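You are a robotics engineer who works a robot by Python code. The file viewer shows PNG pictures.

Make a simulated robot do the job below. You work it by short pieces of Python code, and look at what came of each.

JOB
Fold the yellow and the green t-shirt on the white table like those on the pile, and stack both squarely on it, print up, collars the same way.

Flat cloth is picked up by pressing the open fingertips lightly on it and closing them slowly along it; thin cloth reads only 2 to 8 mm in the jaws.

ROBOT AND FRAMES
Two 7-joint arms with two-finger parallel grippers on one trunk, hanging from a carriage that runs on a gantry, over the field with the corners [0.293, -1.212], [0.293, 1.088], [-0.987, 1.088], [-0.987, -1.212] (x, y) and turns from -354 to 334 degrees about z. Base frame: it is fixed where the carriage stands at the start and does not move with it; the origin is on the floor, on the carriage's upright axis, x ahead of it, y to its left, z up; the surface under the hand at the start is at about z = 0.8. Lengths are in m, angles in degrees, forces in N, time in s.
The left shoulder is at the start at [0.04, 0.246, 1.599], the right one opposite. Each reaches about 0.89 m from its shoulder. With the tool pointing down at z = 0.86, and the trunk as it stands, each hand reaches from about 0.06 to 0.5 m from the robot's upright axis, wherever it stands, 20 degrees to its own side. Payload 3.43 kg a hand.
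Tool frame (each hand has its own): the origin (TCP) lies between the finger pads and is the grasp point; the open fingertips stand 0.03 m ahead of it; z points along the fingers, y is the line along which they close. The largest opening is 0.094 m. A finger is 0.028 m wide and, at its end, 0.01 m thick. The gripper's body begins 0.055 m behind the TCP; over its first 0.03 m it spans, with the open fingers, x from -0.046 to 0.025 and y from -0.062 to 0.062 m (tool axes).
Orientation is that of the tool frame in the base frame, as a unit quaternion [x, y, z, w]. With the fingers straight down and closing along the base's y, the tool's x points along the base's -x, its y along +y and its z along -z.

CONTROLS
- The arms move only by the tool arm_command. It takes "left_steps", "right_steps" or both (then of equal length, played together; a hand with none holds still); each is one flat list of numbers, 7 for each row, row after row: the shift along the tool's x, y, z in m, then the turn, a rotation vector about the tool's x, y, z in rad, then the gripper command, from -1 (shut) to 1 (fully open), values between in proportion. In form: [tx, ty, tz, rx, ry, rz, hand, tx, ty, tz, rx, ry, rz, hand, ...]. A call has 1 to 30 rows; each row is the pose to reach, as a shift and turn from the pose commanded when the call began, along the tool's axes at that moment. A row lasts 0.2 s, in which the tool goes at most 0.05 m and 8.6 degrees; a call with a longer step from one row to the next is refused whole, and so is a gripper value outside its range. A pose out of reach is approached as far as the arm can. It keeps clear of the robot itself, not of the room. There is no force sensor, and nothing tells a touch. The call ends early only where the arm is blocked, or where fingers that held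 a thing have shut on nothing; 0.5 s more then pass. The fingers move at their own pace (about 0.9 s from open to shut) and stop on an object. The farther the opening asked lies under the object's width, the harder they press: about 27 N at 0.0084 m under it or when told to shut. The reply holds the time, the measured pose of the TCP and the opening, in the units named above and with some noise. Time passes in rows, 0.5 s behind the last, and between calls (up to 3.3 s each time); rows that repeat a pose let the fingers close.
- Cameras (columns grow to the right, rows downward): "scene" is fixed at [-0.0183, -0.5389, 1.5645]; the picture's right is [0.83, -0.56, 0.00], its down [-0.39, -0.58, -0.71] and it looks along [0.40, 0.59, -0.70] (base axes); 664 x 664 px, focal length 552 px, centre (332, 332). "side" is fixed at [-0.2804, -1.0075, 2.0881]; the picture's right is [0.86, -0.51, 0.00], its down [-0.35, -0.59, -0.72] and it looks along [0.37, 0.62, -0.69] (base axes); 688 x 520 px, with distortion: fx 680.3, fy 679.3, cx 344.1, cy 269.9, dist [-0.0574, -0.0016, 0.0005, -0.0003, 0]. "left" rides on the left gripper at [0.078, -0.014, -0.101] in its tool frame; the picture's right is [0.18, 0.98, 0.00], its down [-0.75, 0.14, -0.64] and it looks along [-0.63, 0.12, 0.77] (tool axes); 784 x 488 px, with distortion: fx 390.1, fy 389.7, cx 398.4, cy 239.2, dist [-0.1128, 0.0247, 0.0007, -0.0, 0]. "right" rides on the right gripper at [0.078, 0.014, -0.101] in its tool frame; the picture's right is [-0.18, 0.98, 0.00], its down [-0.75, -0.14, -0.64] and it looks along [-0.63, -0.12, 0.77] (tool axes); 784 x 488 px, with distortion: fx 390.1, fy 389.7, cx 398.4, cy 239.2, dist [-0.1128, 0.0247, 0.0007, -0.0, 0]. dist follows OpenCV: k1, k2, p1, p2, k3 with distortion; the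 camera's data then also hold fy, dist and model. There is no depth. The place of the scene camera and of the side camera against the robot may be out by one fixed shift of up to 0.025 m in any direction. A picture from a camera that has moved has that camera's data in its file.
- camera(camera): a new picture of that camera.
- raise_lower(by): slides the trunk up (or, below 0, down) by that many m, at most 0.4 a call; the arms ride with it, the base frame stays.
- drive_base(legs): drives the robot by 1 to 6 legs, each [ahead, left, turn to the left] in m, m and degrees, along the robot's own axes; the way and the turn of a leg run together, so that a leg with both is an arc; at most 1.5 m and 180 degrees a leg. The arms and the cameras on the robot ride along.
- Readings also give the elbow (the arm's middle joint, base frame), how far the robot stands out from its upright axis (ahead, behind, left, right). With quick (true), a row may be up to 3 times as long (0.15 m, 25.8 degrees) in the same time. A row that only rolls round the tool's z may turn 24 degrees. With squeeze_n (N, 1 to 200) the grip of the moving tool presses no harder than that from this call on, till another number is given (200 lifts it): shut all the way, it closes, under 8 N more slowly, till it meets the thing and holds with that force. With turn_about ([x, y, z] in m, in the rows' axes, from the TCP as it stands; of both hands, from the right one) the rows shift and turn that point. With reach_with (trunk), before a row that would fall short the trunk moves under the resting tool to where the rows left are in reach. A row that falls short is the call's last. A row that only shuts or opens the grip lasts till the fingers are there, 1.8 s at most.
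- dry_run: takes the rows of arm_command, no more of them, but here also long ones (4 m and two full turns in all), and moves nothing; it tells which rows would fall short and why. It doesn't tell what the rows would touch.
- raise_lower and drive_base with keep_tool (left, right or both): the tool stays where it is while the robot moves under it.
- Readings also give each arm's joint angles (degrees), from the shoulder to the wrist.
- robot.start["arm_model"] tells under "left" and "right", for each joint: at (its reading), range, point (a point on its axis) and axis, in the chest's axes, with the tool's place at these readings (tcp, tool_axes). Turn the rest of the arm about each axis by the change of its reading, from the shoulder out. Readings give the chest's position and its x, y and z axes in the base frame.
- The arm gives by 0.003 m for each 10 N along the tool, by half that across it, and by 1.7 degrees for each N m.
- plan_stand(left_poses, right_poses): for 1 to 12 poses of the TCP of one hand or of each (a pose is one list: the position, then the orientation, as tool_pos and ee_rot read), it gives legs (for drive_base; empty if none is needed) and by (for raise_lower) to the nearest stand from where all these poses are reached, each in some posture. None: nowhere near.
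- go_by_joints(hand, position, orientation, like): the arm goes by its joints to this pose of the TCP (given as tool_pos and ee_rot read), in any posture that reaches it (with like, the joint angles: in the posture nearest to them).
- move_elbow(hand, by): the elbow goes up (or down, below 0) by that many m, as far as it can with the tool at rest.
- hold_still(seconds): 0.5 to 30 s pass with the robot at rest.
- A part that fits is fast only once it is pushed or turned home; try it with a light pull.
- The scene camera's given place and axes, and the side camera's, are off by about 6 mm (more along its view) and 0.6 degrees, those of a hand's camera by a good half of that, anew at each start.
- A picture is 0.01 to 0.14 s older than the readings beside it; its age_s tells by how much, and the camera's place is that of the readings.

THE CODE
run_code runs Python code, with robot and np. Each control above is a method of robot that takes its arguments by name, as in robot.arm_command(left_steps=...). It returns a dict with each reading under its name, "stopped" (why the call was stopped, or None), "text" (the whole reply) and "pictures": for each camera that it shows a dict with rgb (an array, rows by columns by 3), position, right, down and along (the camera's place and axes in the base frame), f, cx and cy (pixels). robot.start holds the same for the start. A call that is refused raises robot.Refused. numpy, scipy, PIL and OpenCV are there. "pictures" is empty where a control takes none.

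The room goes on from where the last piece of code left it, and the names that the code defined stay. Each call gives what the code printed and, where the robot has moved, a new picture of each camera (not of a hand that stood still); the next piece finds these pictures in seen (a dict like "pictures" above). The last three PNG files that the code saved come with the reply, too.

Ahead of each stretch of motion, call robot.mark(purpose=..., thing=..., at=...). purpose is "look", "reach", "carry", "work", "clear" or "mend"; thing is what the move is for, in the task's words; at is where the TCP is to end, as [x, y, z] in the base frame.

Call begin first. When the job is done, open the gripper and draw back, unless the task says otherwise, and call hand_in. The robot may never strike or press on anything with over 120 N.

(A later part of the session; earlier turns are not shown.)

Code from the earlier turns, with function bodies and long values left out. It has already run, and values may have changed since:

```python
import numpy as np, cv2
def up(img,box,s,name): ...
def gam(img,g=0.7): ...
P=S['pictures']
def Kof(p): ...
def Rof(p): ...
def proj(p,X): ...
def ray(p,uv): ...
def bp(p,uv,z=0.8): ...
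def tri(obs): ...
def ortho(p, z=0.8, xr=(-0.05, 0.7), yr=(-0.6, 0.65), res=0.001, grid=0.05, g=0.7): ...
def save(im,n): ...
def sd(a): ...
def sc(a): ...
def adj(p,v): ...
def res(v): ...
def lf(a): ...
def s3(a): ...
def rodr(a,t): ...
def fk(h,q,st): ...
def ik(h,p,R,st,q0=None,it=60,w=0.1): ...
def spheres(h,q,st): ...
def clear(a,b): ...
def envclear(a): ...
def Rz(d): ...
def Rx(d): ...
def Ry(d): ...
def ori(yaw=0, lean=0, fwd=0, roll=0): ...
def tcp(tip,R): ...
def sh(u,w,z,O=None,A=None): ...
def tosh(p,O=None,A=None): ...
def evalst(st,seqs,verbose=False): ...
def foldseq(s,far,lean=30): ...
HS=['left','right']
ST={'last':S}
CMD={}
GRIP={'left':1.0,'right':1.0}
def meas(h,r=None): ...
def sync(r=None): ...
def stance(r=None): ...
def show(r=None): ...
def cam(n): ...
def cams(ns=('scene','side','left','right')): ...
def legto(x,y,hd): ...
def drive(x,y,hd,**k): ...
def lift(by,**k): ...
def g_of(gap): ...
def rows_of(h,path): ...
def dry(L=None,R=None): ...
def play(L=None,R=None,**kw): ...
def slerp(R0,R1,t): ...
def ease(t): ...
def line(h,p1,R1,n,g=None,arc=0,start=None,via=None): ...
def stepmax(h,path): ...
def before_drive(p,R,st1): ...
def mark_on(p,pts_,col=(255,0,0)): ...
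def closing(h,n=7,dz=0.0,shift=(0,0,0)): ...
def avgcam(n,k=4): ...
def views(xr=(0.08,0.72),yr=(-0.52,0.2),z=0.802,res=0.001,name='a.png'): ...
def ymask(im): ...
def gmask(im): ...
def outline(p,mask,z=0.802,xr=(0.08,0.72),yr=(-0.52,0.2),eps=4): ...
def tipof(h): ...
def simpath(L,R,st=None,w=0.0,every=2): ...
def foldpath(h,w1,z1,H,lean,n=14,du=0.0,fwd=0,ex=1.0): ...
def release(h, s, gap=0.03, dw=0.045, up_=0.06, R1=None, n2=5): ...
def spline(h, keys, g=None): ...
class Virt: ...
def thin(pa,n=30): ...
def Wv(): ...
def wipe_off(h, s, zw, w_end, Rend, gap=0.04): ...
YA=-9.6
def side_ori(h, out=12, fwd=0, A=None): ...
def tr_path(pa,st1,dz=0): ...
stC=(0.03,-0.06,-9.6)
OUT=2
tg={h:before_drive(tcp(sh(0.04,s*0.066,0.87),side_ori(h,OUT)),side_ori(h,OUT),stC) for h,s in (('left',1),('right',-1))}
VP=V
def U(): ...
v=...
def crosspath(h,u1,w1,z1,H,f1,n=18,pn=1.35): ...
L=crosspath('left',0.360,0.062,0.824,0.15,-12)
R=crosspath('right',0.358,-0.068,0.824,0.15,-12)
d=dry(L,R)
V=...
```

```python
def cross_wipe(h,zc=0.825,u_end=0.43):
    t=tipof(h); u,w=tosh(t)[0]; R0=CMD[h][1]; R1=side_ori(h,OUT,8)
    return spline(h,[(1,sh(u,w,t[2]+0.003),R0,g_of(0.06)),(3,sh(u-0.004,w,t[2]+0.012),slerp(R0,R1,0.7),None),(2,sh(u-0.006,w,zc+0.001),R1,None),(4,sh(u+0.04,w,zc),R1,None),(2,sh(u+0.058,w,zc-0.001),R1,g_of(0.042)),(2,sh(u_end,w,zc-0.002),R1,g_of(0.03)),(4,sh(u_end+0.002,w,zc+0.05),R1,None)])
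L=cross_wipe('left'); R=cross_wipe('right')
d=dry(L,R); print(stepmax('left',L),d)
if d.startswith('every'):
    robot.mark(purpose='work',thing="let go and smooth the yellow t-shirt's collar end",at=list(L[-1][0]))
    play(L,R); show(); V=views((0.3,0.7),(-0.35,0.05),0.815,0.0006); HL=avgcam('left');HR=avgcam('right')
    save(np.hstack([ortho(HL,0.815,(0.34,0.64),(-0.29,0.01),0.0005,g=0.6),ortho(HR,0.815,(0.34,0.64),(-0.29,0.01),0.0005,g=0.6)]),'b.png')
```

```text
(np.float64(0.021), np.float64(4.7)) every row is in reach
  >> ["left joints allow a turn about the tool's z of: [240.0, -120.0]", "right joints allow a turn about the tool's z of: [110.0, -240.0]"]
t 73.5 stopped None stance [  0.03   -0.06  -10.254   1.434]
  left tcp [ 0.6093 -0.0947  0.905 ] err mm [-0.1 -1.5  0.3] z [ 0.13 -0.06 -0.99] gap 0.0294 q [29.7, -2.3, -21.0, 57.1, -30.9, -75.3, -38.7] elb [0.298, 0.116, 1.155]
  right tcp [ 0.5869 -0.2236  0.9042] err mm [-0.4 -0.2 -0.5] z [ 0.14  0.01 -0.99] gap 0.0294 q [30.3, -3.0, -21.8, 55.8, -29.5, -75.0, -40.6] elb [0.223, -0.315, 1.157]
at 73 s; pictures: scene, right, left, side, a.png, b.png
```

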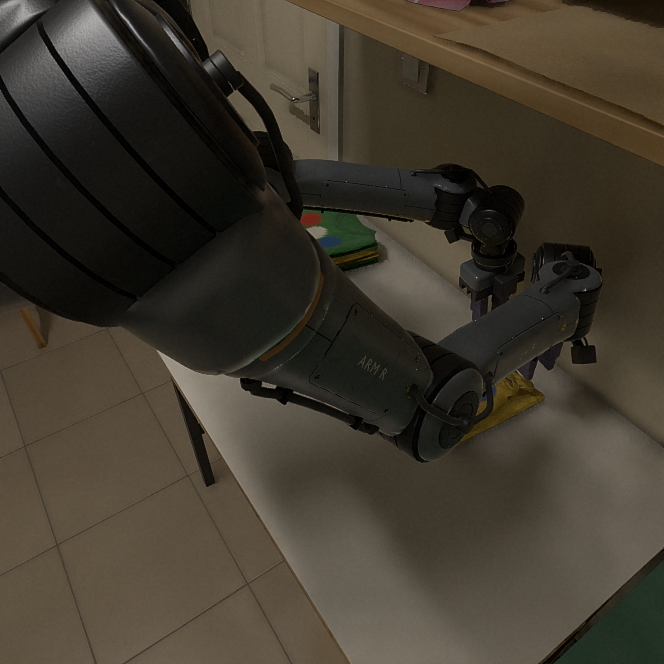

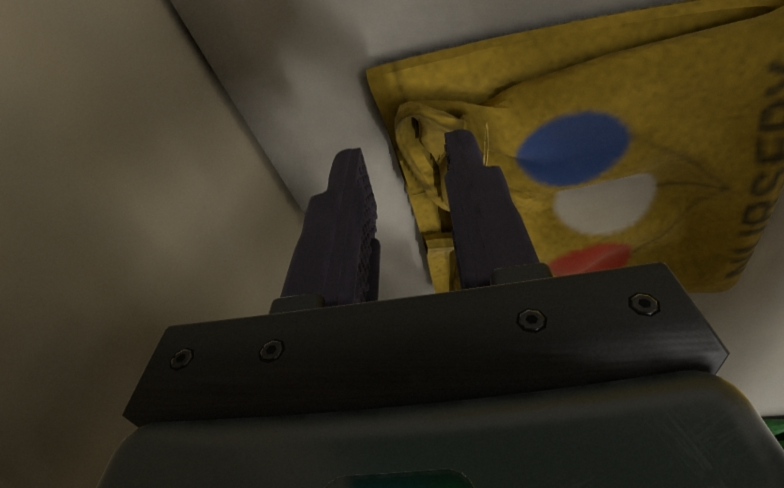

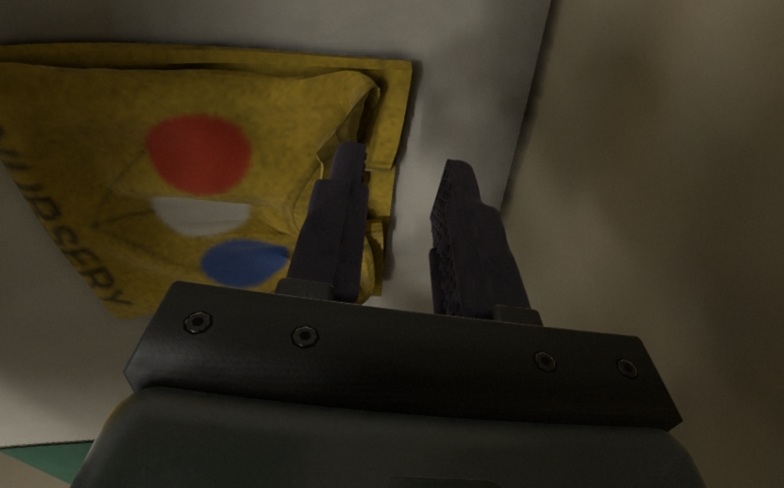

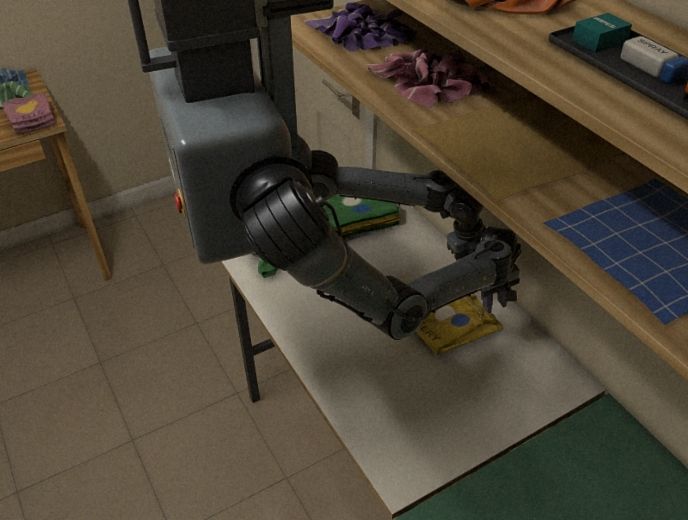

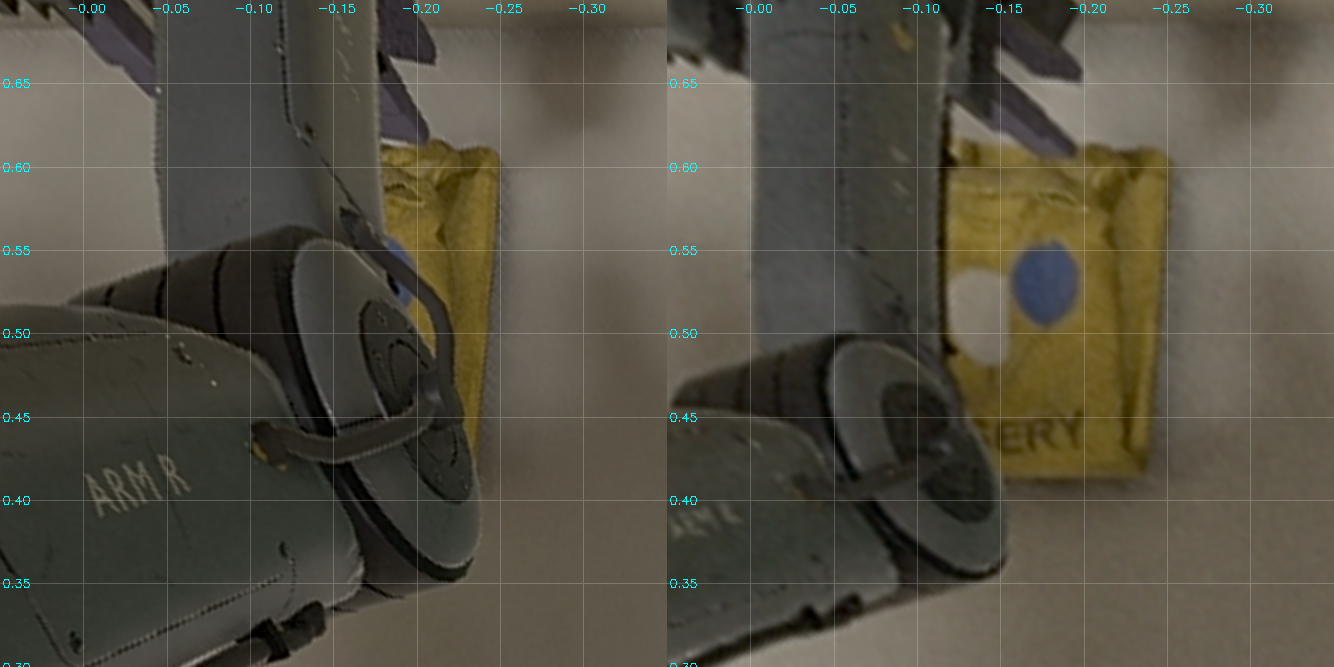

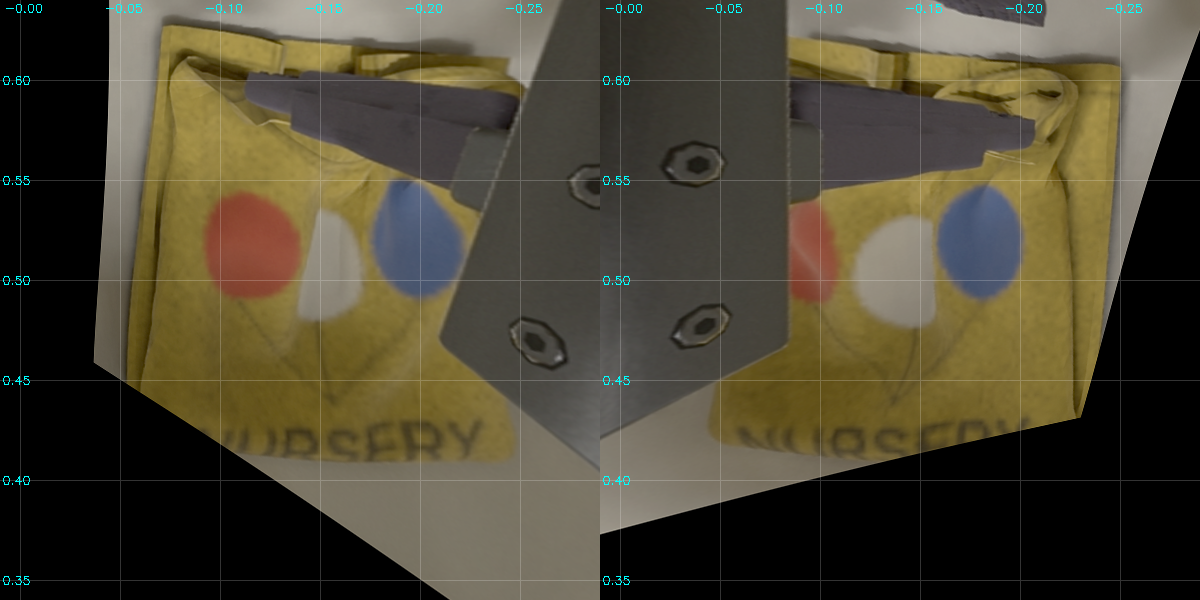

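```python
up(gam(HL['rgb'],0.45),(130,30,450,330),3.6,'a.png')
up(gam(HR['rgb'],0.45),(340,20,660,320),3.6,'b.png')
up(gam(V['side']['rgb'],0.5),(400,280,520,370),9,'c.png')
```

```text
at 73 s; pictures: a.png, b.png, c.png
```

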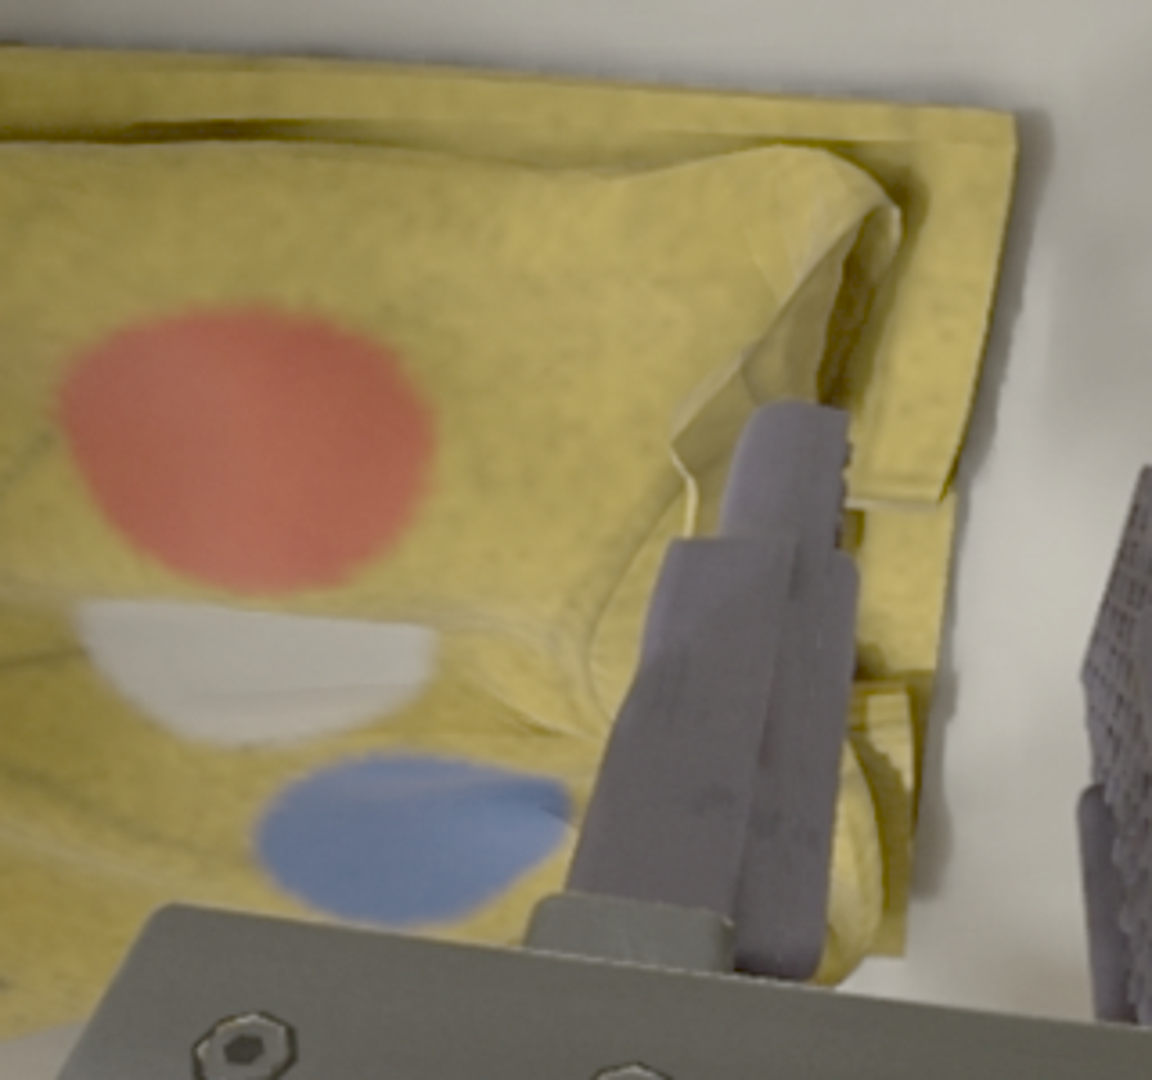

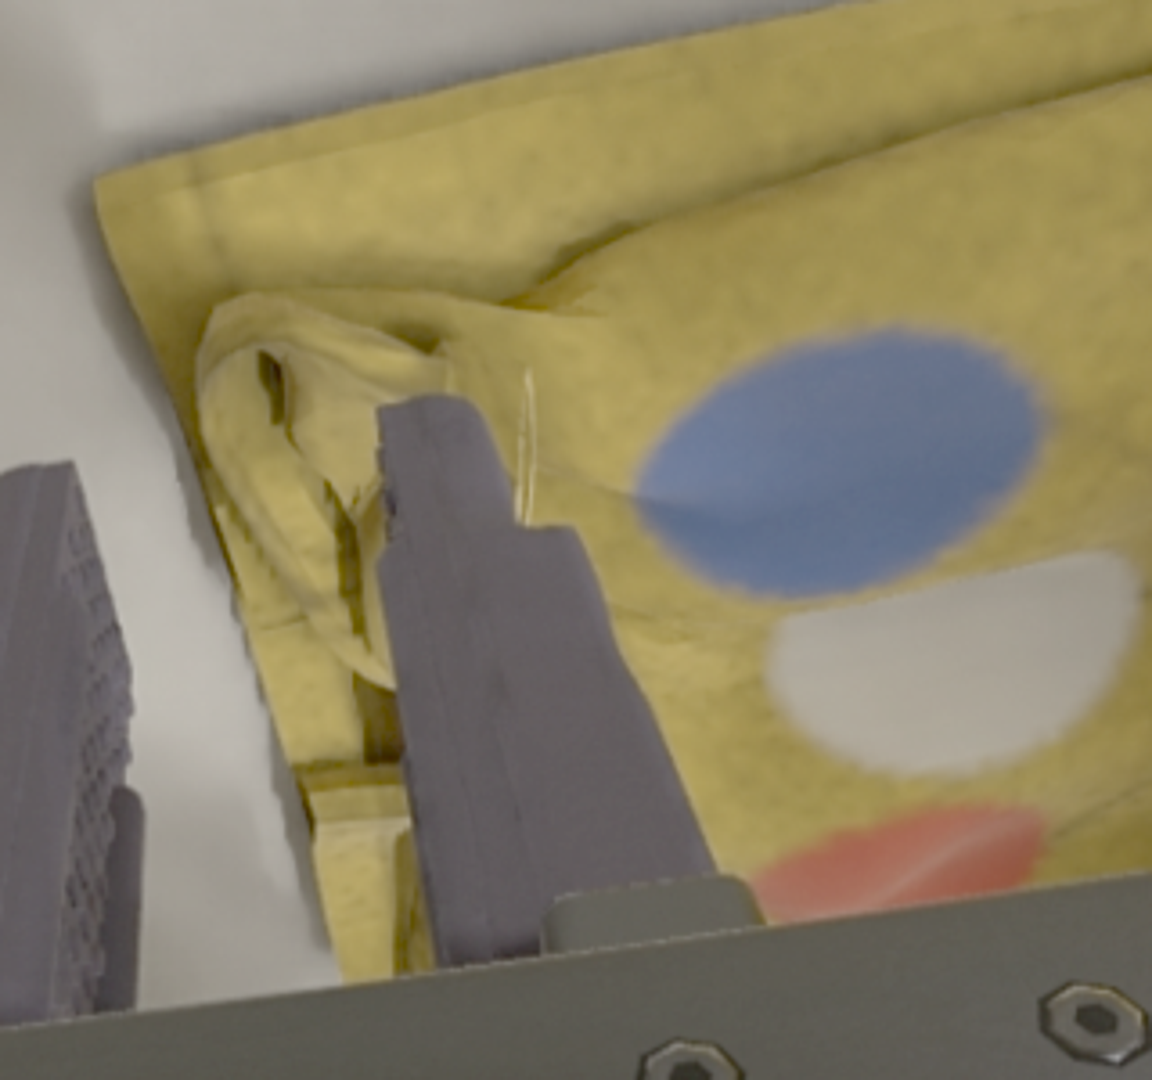

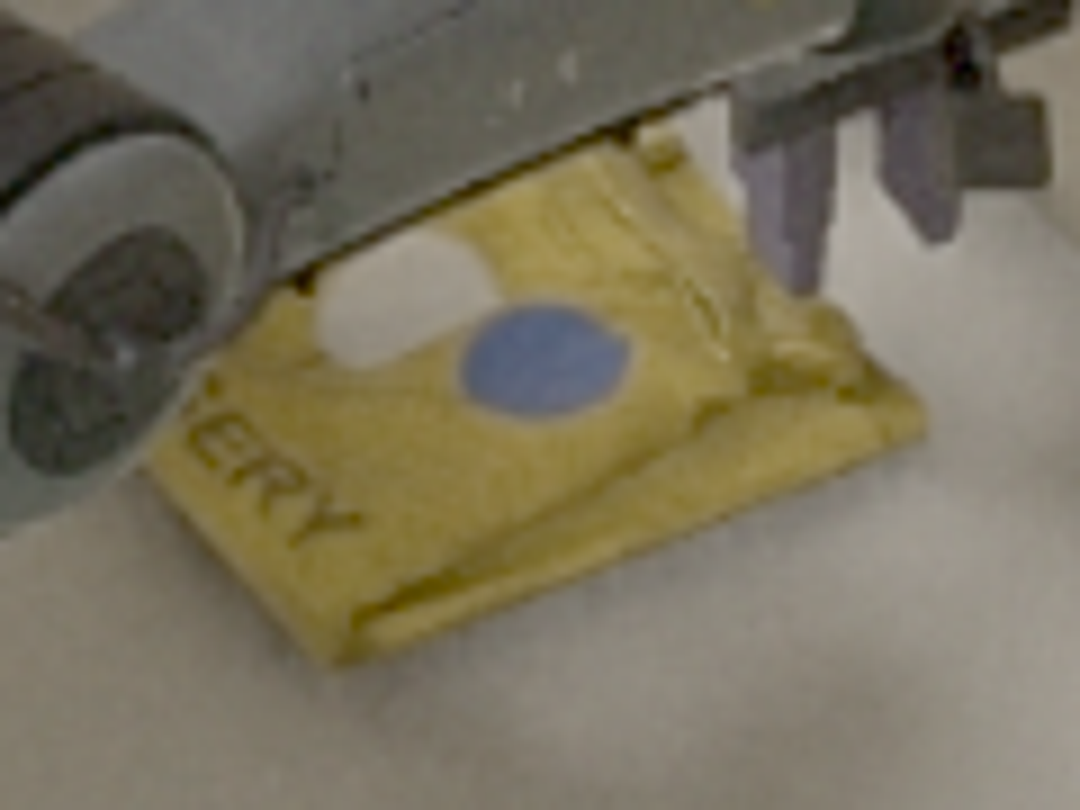

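```python
def la(a): return np.array((130+a[0]/3.6-0.36,30+a[1]/3.6-0.36))
def ra(a): return np.array((340+a[0]/3.6-0.36,20+a[1]/3.6-0.36))
def cen(p,f):
    h=cv2.cvtColor(p['rgb'],cv2.COLOR_RGB2HSV); m=f(h).astype(np.uint8)
    m=cv2.morphologyEx(m,cv2.MORPH_OPEN,np.ones((3,3)))
    n,l,s,c=cv2.connectedComponentsWithStats(m); k=1+np.argmax(s[1:,4]); return c[k]
print('blue',tri([(HL,la((410,838))),(HR,ra((842,465)))]))
print('white collar end',tri([(HL,la((437,645))),(HR,ra((768,660)))]))
print('white fold end',tri([(HL,la((78,612))),(HR,ra((1140,600)))]))
print('strings',tri([(HL,np.array((95,227))),(HR,np.array((730,188)))]))
print('hem R corner',tri([(HL,la((900,955))),(HR,ra((95,182)))]))
print('flapL edge',tri([(HL,la((942,498))),(HR,ra((312,822)))]))
def sc9(a): return np.array((400+a[0]/9-0.44,280+a[1]/9-0.44))
print('collar tip R',tri([(V['side'],sc9((725,358))),(HR,ra((528,370)))]))
print('blue',tri([(V['side'],sc9((545,360))),(HR,ra((842,465)))]))
for z in [0.82,0.83,0.84]: print(z,'collar tip L',bp(HL,la((672,445)),z).round(3),'R',bp(HR,ra((528,370)),z).round(3))
print('corners',bp(HL,la((1015,115)),0.806).round(3),bp(HL,la((895,210)),0.815).round(3),bp(HR,ra((95,182)),0.806).round(3),bp(HR,ra((210,320)),0.818).round(3),bp(V['side'],sc9((340,662)),0.806).round(3))
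```

```text
blue (array([ 0.52168376, -0.18757411,  0.8243655 ]), [array([-3.6,  0.5]), array([-4.6, -0.1])])
white collar end (array([ 0.53415206, -0.15071098,  0.81752958]), [array([-3.8,  0.3]), array([-3.8, -0.2])])
white fold end (array([ 0.47657226, -0.14394466,  0.81073695]), [array([-3.4,  0.7]), array([-3.6, -0.6])])
strings (array([ 0.44697142, -0.14822658,  0.82706476]), [array([-4.7,  1.6]), array([-5.4, -1.4])])
hem R corner (array([ 0.60943657, -0.24859191,  0.81059895]), [array([-1.7, -0.4]), array([-2.7,  0.7])])
flapL edge (array([ 0.61629601, -0.1298971 ,  0.81521372]), [array([-3.5, -0.7]), array([-3. ,  0.6])])
collar tip R (array([ 0.55623382, -0.21958391,  0.84177614]), [array([0.2, 0.2]), array([0.6, 1.4])])
blue (array([ 0.52033821, -0.18927941,  0.8309338 ]), [array([0.3, 0.5]), array([0.7, 3.2])])
0.82 collar tip L [[ 0.578 -0.115  0.82 ]] R [[ 0.558 -0.21   0.82 ]]
0.83 collar tip L [[ 0.579 -0.11   0.83 ]] R [[ 0.557 -0.214  0.83 ]]
0.84 collar tip L [[ 0.58  -0.104  0.84 ]] R [[ 0.556 -0.219  0.84 ]]
corners [[ 0.629 -0.074  0.806]] [[ 0.611 -0.084  0.815]] [[ 0.61  -0.247  0.806]] [[ 0.598 -0.228  0.818]] [[ 0.424 -0.229  0.806]]
at 73 s; pictures: none, as the robot has not moved
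```

```python
up(gam(VP['scene']['rgb'],0.5),(255,190,395,295),8,'a.png')
save(np.hstack([ortho(p,0.855,(0.38,0.68),(0.17,0.47),0.0006,g=0.55) for p in (VP['scene'],VP['side'],P['left'])]),'b.png')
```

```text
at 73 s; pictures: a.png, b.png
```

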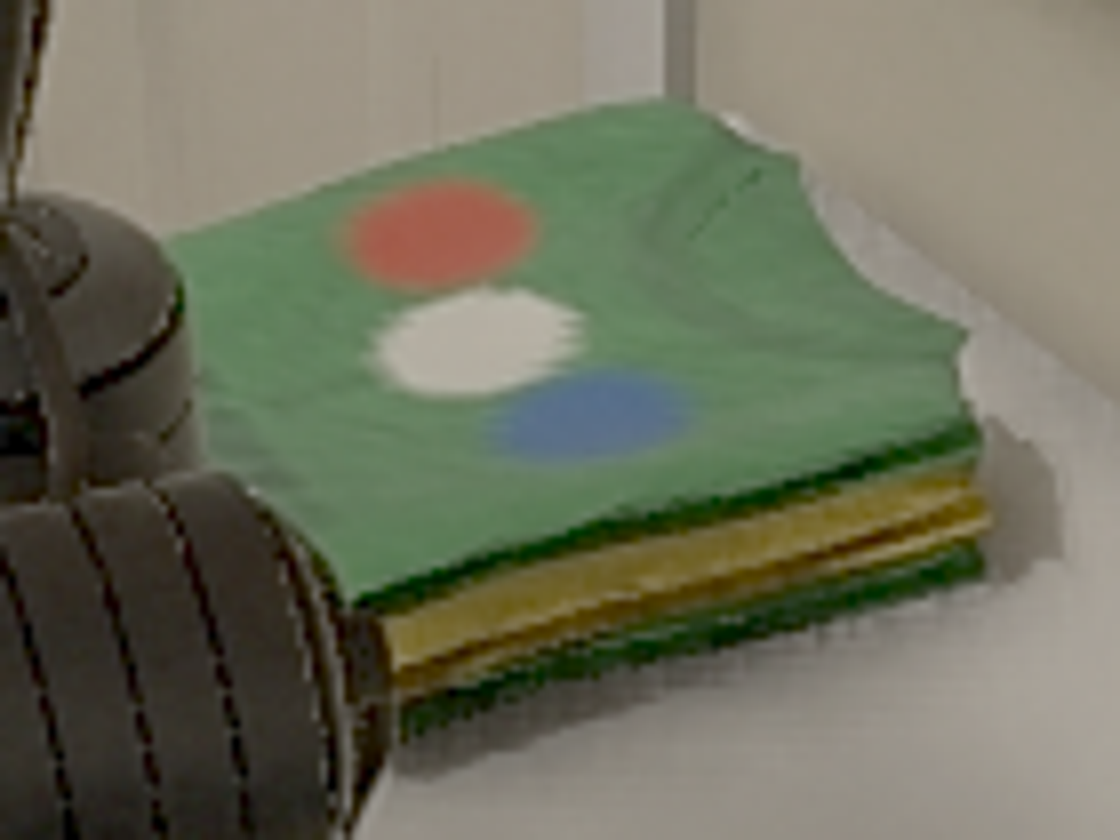

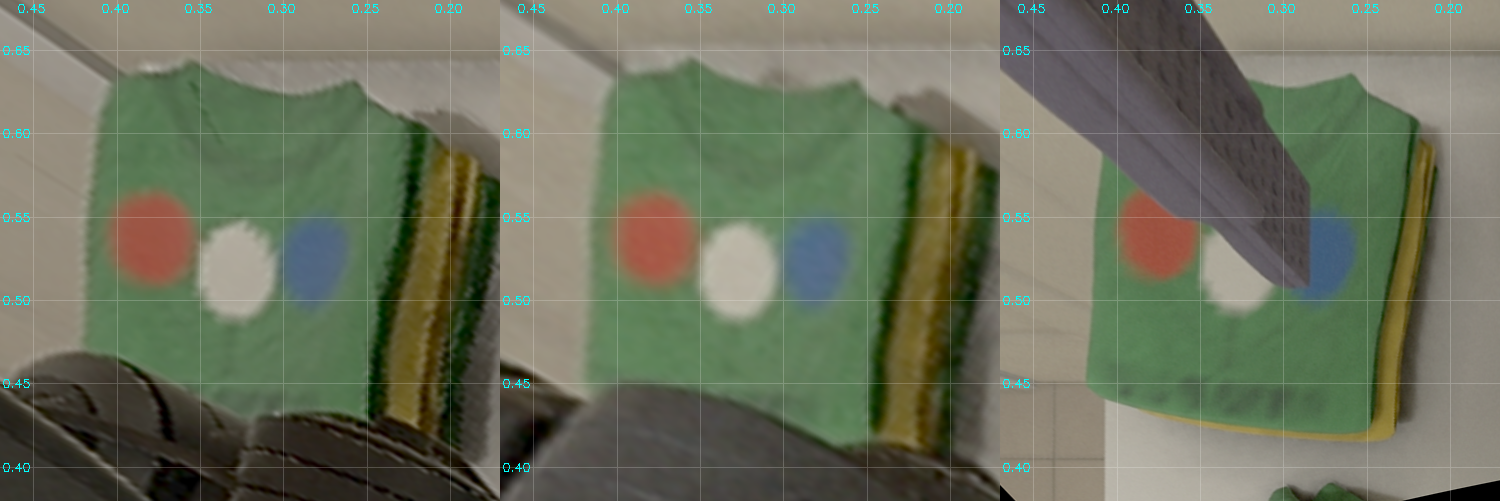

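```python
YO=np.array([0.43,-0.141]); YA=-6.0
def spread(h,rear,R,g0,g1,n,dirv):
    # rear: tip centre of the finger that stays; the other finger moves along dirv as the jaws open
    y=R[:,1]*np.sign(R[:,1]@dirv); o=[]
    for i in range(1,n+2):
        gp=g0+(g1-g0)*min(1,(i-1)/n); gc=g0+(g1-g0)*min(1,i/n)
        o.append((tcp(np.array(rear)+y*(gp/2+0.005),R),R,g_of(gc)))
    return o
with Virt() as v:
    A={};B={};Cc={}
    for h,s,u,w in (('left',1,0.106,0.054),('right',-1,0.098,-0.054)):
        Rr=side_ori(h,3,3,YA+s*6); rear=sh(u,w,0.8085)
        B[h]=spread(h,rear,Rr,0.013,0.09,11,U())
        t=B[h][0][0]+0.03*Rr[:,2]
        A[h]=spline(h,[(4,t+[0,0,0.055],Rr,g_of(0.013)),(4,t,Rr,None),(1,t,Rr,None)])
    v.add(A['left'],A['right']); v.add(B['left'],B['right'])
    v.add(*[line(h,CMD[h][0]+[0,0,0.065],CMD[h][1],4) for h in HS])
d=dry(v.P['left'],v.P['right']); print(len(v.P['left']),stepmax('left',v.P['left']),d)
if d.startswith('every'):
    robot.mark(purpose='mend',thing="flatten the yellow t-shirt's curled collar end",at=list(v.P['left'][-1][0]))
    play(v.P['left'],v.P['right']); show()
    def look(z=0.82,xr=(0.38,0.68),yr=(-0.3,0.0)):
        global HL,HR,V
        V={n:avgcam(n) for n in ['scene','side']}; HL=avgcam('left');HR=avgcam('right')
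        save(np.vstack([np.hstack([ortho(p,z,xr,yr,(xr[1]-xr[0])/550,g=0.55) for p in ps]) for ps in ((HL,HR),(V['scene'],V['side']))]),'a.png')
    look()
```

```text
25 (np.float64(0.022), np.float64(2.7)) every row is in reach
  >> ["left joints allow a turn about the tool's z of: [260.0, -110.0]", "right joints allow a turn about the tool's z of: [110.0, -250.0]"]
t 79.5 stopped None stance [  0.03   -0.06  -10.254   1.434]
  left tcp [ 0.5888 -0.0969  0.9066] err mm [-0.6 -0.1  0.6] z [ 0.05 -0.05 -1.  ] gap 0.0899 q [27.7, -5.0, -16.3, 58.7, -31.2, -81.2, -32.1] elb [0.286, 0.105, 1.15]
  right tcp [ 0.5689 -0.2167  0.9063] err mm [ 0.1 -0.2  0.3] z [ 0.06  0.04 -1.  ] gap 0.0896 q [29.3, -5.4, -16.4, 56.1, -33.6, -80.6, -37.9] elb [0.2199, -0.304, 1.156]
at 79 s; pictures: scene, right, left, side, a.png
```

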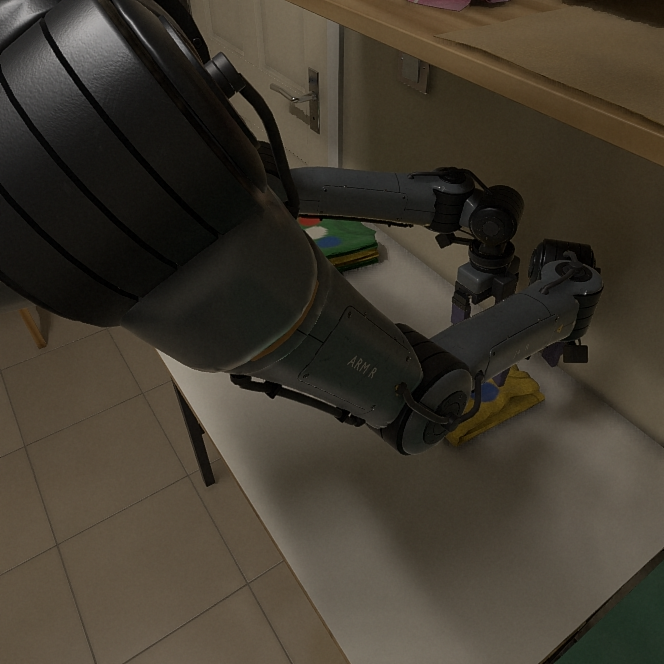

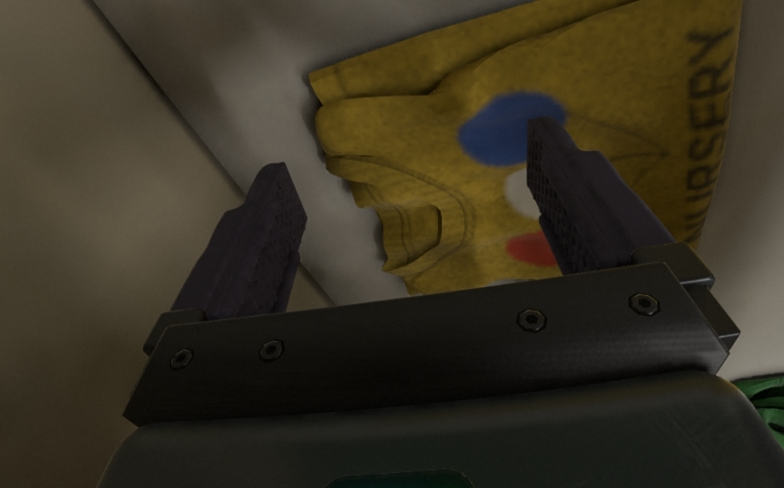

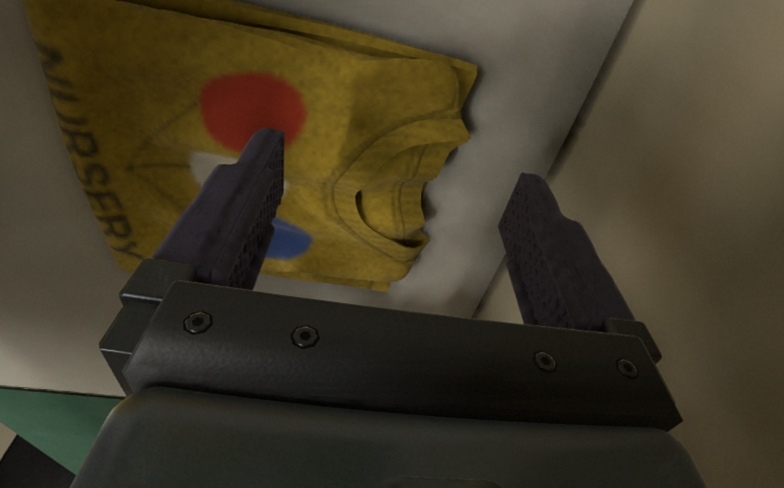

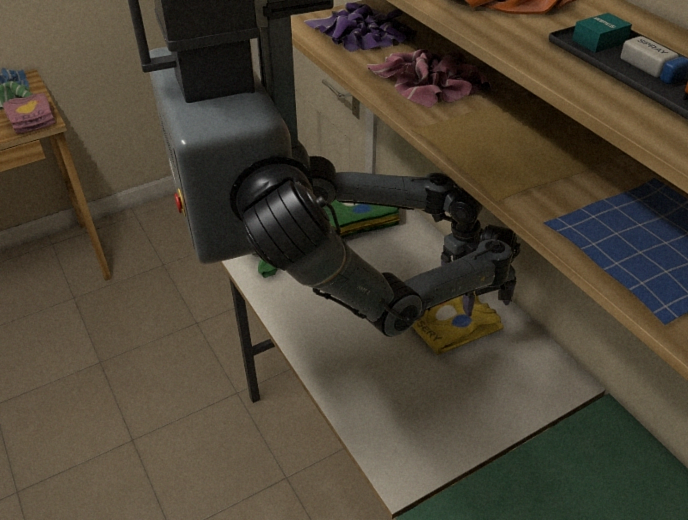

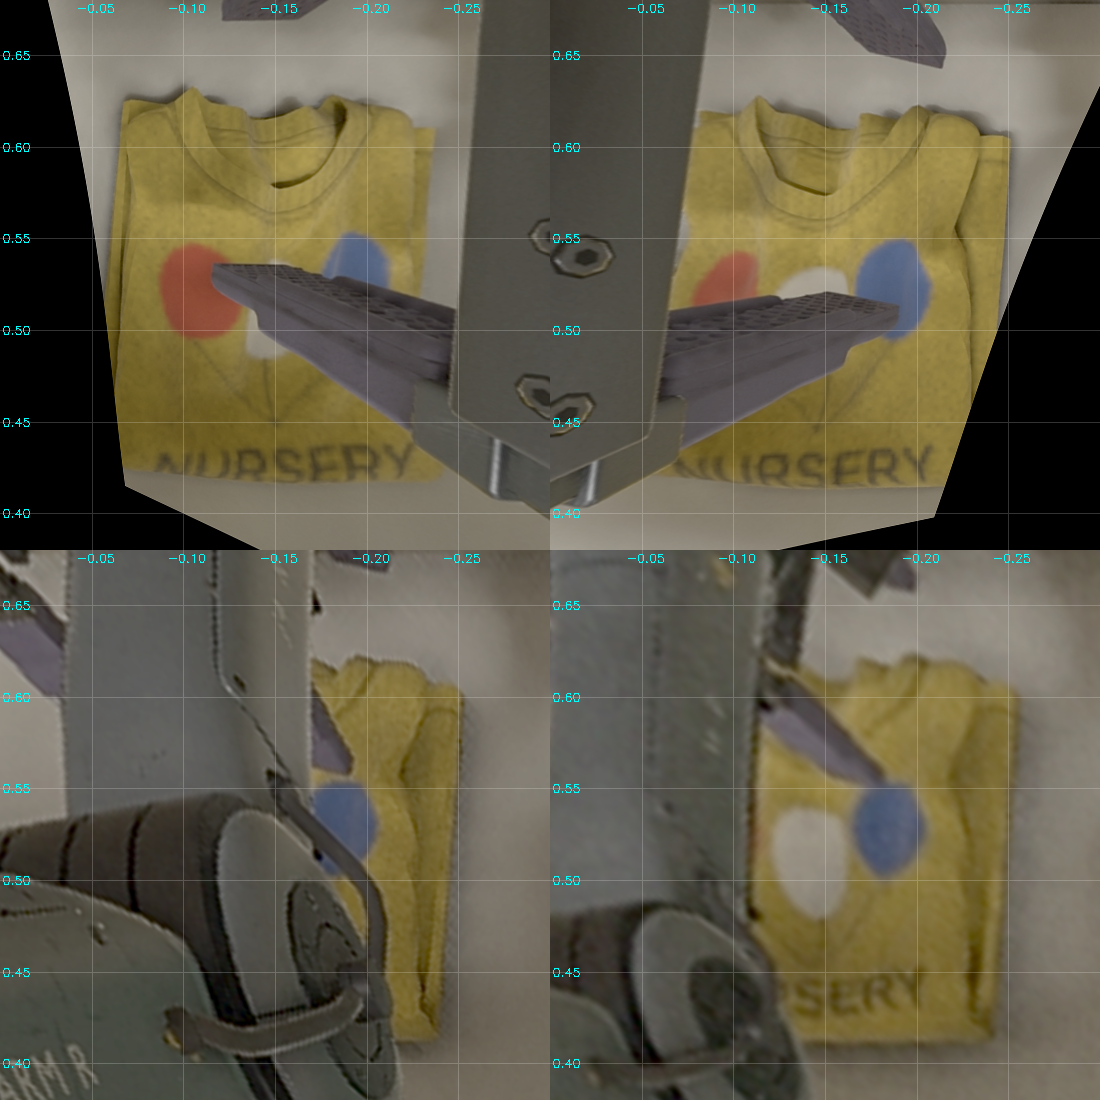

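```python
YO=np.array([0.418,-0.148]); YA=-3.0
O1=np.array([0.063,-0.10]); A1=0.0
def slide_path(h,u,w,z,O1,A1,n,g):
    o=[]
    for i in range(1,n+1):
        t=ease(i/n); O=YO+(O1-YO)*t; A=YA+(A1-YA)*t; R=side_ori(h,3,0,A)
        o.append((tcp(sh(u,w,z,O,A),R),R,g))
    return o
with Virt() as v:
    g=g_of(0.05)
    v.add(*[spline(h,[(4,sh(0.098,s*0.058,0.85),side_ori(h,3),g),(3,sh(0.095,s*0.058,0.8115),None,None),(1,sh(0.095,s*0.058,0.8115),None,None)]) for h,s in (('left',1),('right',-1))])
    v.add(*[slide_path(h,0.095,s*0.058,0.8115,O1,A1,14,g) for h,s in (('left',1),('right',-1))])
    v.add([CMD['left']+(g,)],None)
    v.add(*[line(h,CMD[h][0]+[0,0,0.05],CMD[h][1],3) for h in HS])
d=dry(v.P['left'],v.P['right']); print(len(v.P['left']),stepmax('left',v.P['left']),d)
if d.startswith('every'):
    robot.mark(purpose='carry',thing="folded yellow t-shirt, slid to the table's edge for a flat grip",at=list(v.P['left'][-5][0]))
    play(v.P['left'],v.P['right']); show(); look(0.815,(0.02,0.32),(-0.25,0.05))
```

```text
26 (np.float64(0.033), np.float64(1.1)) every row is in reach
  >> ["left joints allow a turn about the tool's z of: [230.0, -260.0]", "right joints allow a turn about the tool's z of: [290.0, -190.0]"]
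t 85.1 stopped None stance [  0.03   -0.06  -10.254   1.435]
  left tcp [ 0.1578 -0.0407  0.8918] err mm [-0.2 -0.3  0.3] z [ 0.   -0.06 -1.  ] gap 0.05 q [-14.7, 27.7, -59.5, 118.6, -13.7, -84.3, -3.0] elb [0.074, 0.318, 1.128]
  right tcp [ 0.1576 -0.1596  0.8916] err mm [-0.4 -0.   0.1] z [ 0.    0.06 -1.  ] gap 0.0497 q [-23.9, 23.7, -41.0, 119.7, -30.2, -83.8, -24.0] elb [-0.102, -0.406, 1.134]
at 86 s; pictures: scene, right, left, side, a.png
```

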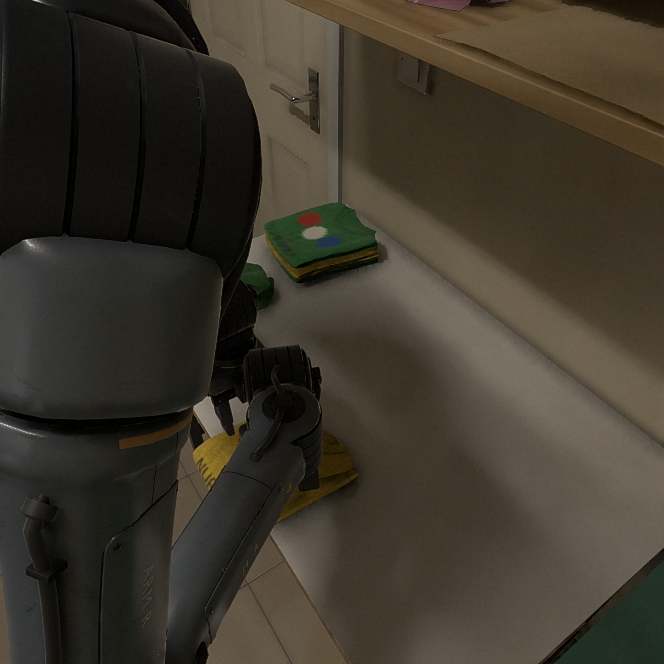

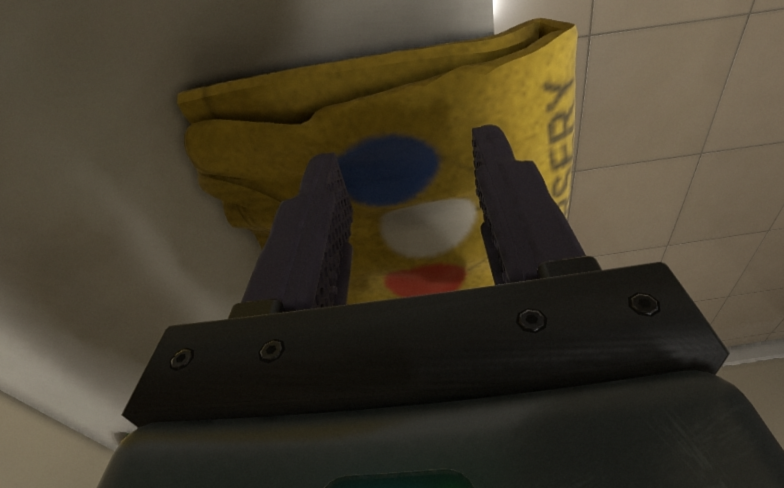

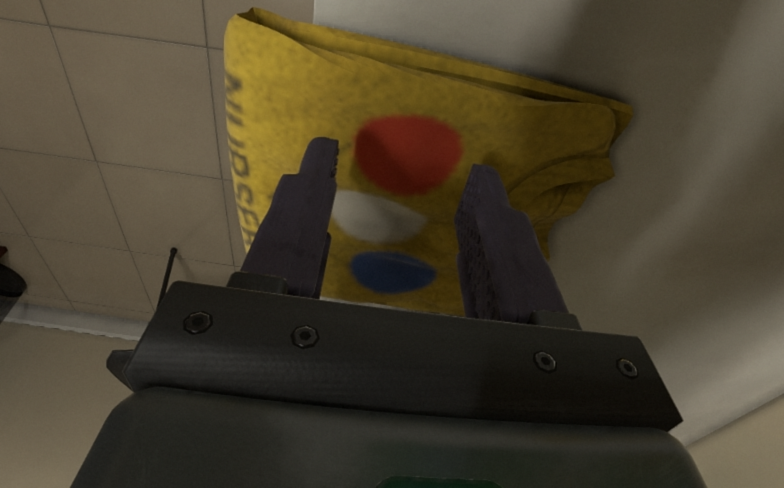

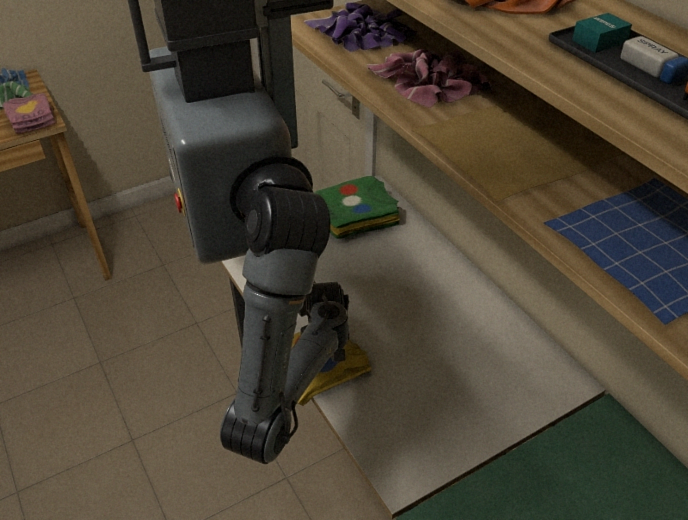

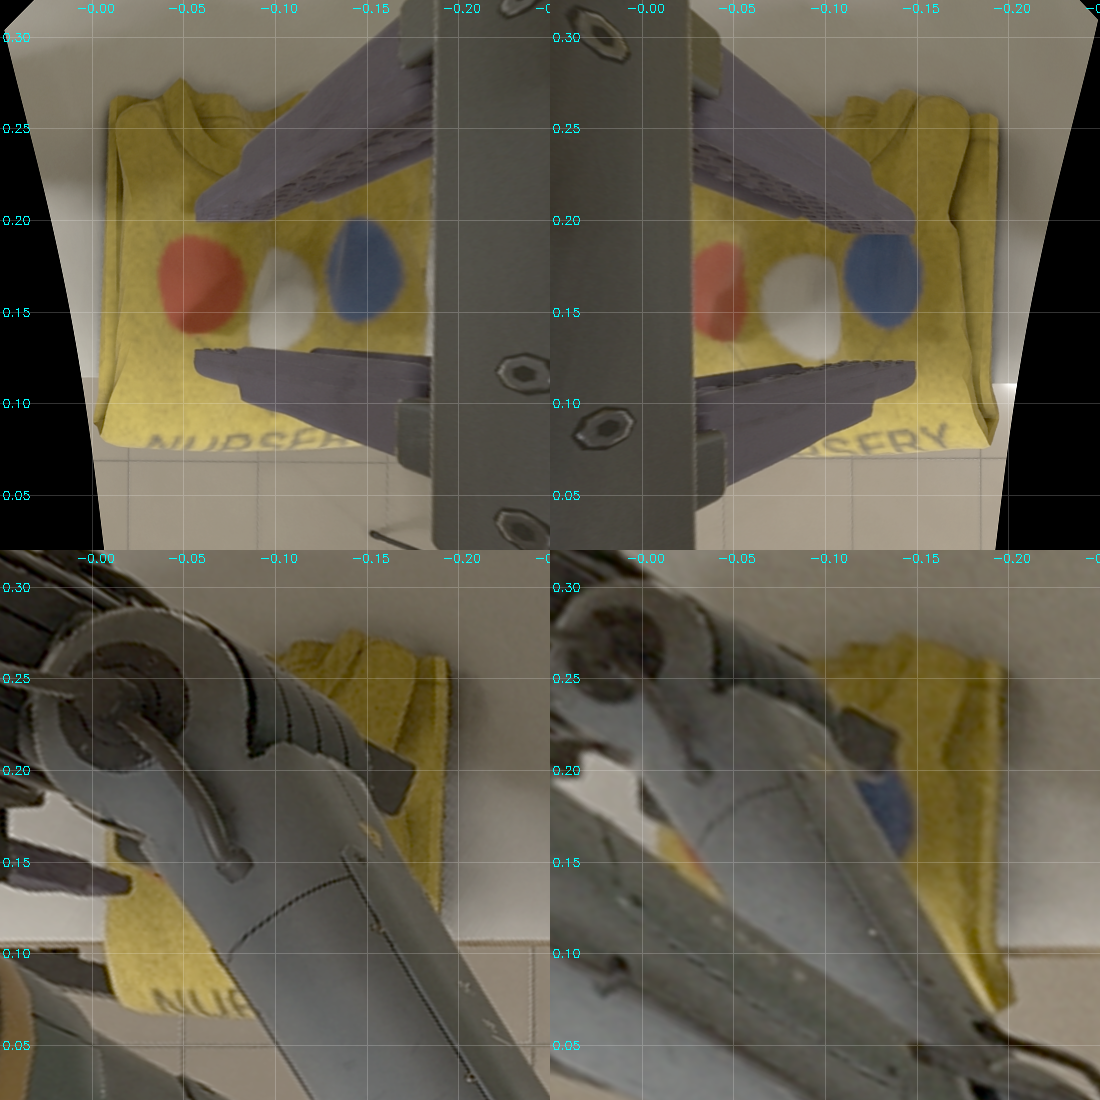

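```python
YO=np.array([0.066,-0.099]); YA=0.0
robot.mark(purpose='reach',thing="folded end of the yellow t-shirt",at=[0.075,-0.04,0.818])
drive(-0.22,-0.10,0); show()
Rf={h:side_ori(h,3,70) for h in HS}
L=spline('left',[(10,(0.03,-0.099+0.058,0.81),Rf['left'],g_of(0.075))]); R=spline('right',[(10,(0.03,-0.099-0.058,0.81),Rf['right'],g_of(0.075))])
print(stepmax('left',L),stepmax('right',R),dry(L,R)); simpath(L,R,every=3)
V=views((0.0,0.4),(-0.3,0.1),0.81,0.0006)
```

```text
t 88.0 stopped None stance [-0.214 -0.1   -0.229  1.435]
  left tcp [-0.0914 -0.0588  0.8912] err mm [0. 0. 0.] z [ 0.01 -0.05 -1.  ] gap 0.05 q [-14.6, 27.6, -59.6, 118.5, -13.6, -84.2, -3.0] elb [-0.237, 0.279, 1.128]
  right tcp [-0.071  -0.1758  0.8912] err mm [0. 0. 0.] z [-0.01  0.05 -1.  ] gap 0.0497 q [-23.8, 23.7, -41.1, 119.6, -30.2, -83.8, -23.9] elb [-0.283, -0.464, 1.134]
(np.float64(0.014), np.float64(7.0)) (np.float64(0.012), np.float64(7.1)) every row is in reach
1  l q[4, 33, -82, 118, -8, -82, 10] e0.000 elb[-0.15, 0.31, 1.14] env0.443 r q[-5, 36, -66, 120, -20, -78, -9] e0.000 elb[-0.19, -0.52, 1.14] env0.445 clr 0.028
4  l q[45, 16, -136, 112, 4, -87, 46] e0.000 elb[0.05, 0.22, 1.19] env0.291 r q[50, 17, -145, 113, 32, -81, 14] e0.003 elb[0.06, -0.43, 1.2] env0.274 clr 0.027
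7  l q[47, 1, -145, 98, -23, -100, 81] e0.005 elb[0.05, 0.13, 1.18] env0.286 r q[50, 0, -145, 100, -25, -98, 81] e0.054 elb[0.07, -0.33, 1.2] env0.268 clr -0.002
10  l q[35, -5, -145, 74, -52, -113, 108] e0.009 elb[-0.0, 0.1, 1.14] env0.354 r q[35, -5, -145, 73, -53, -112, 109] e0.008 elb[-0.0, -0.3, 1.14] env0.357 clr -0.014
at 88 s; pictures: scene, right, left, side, a.png
```

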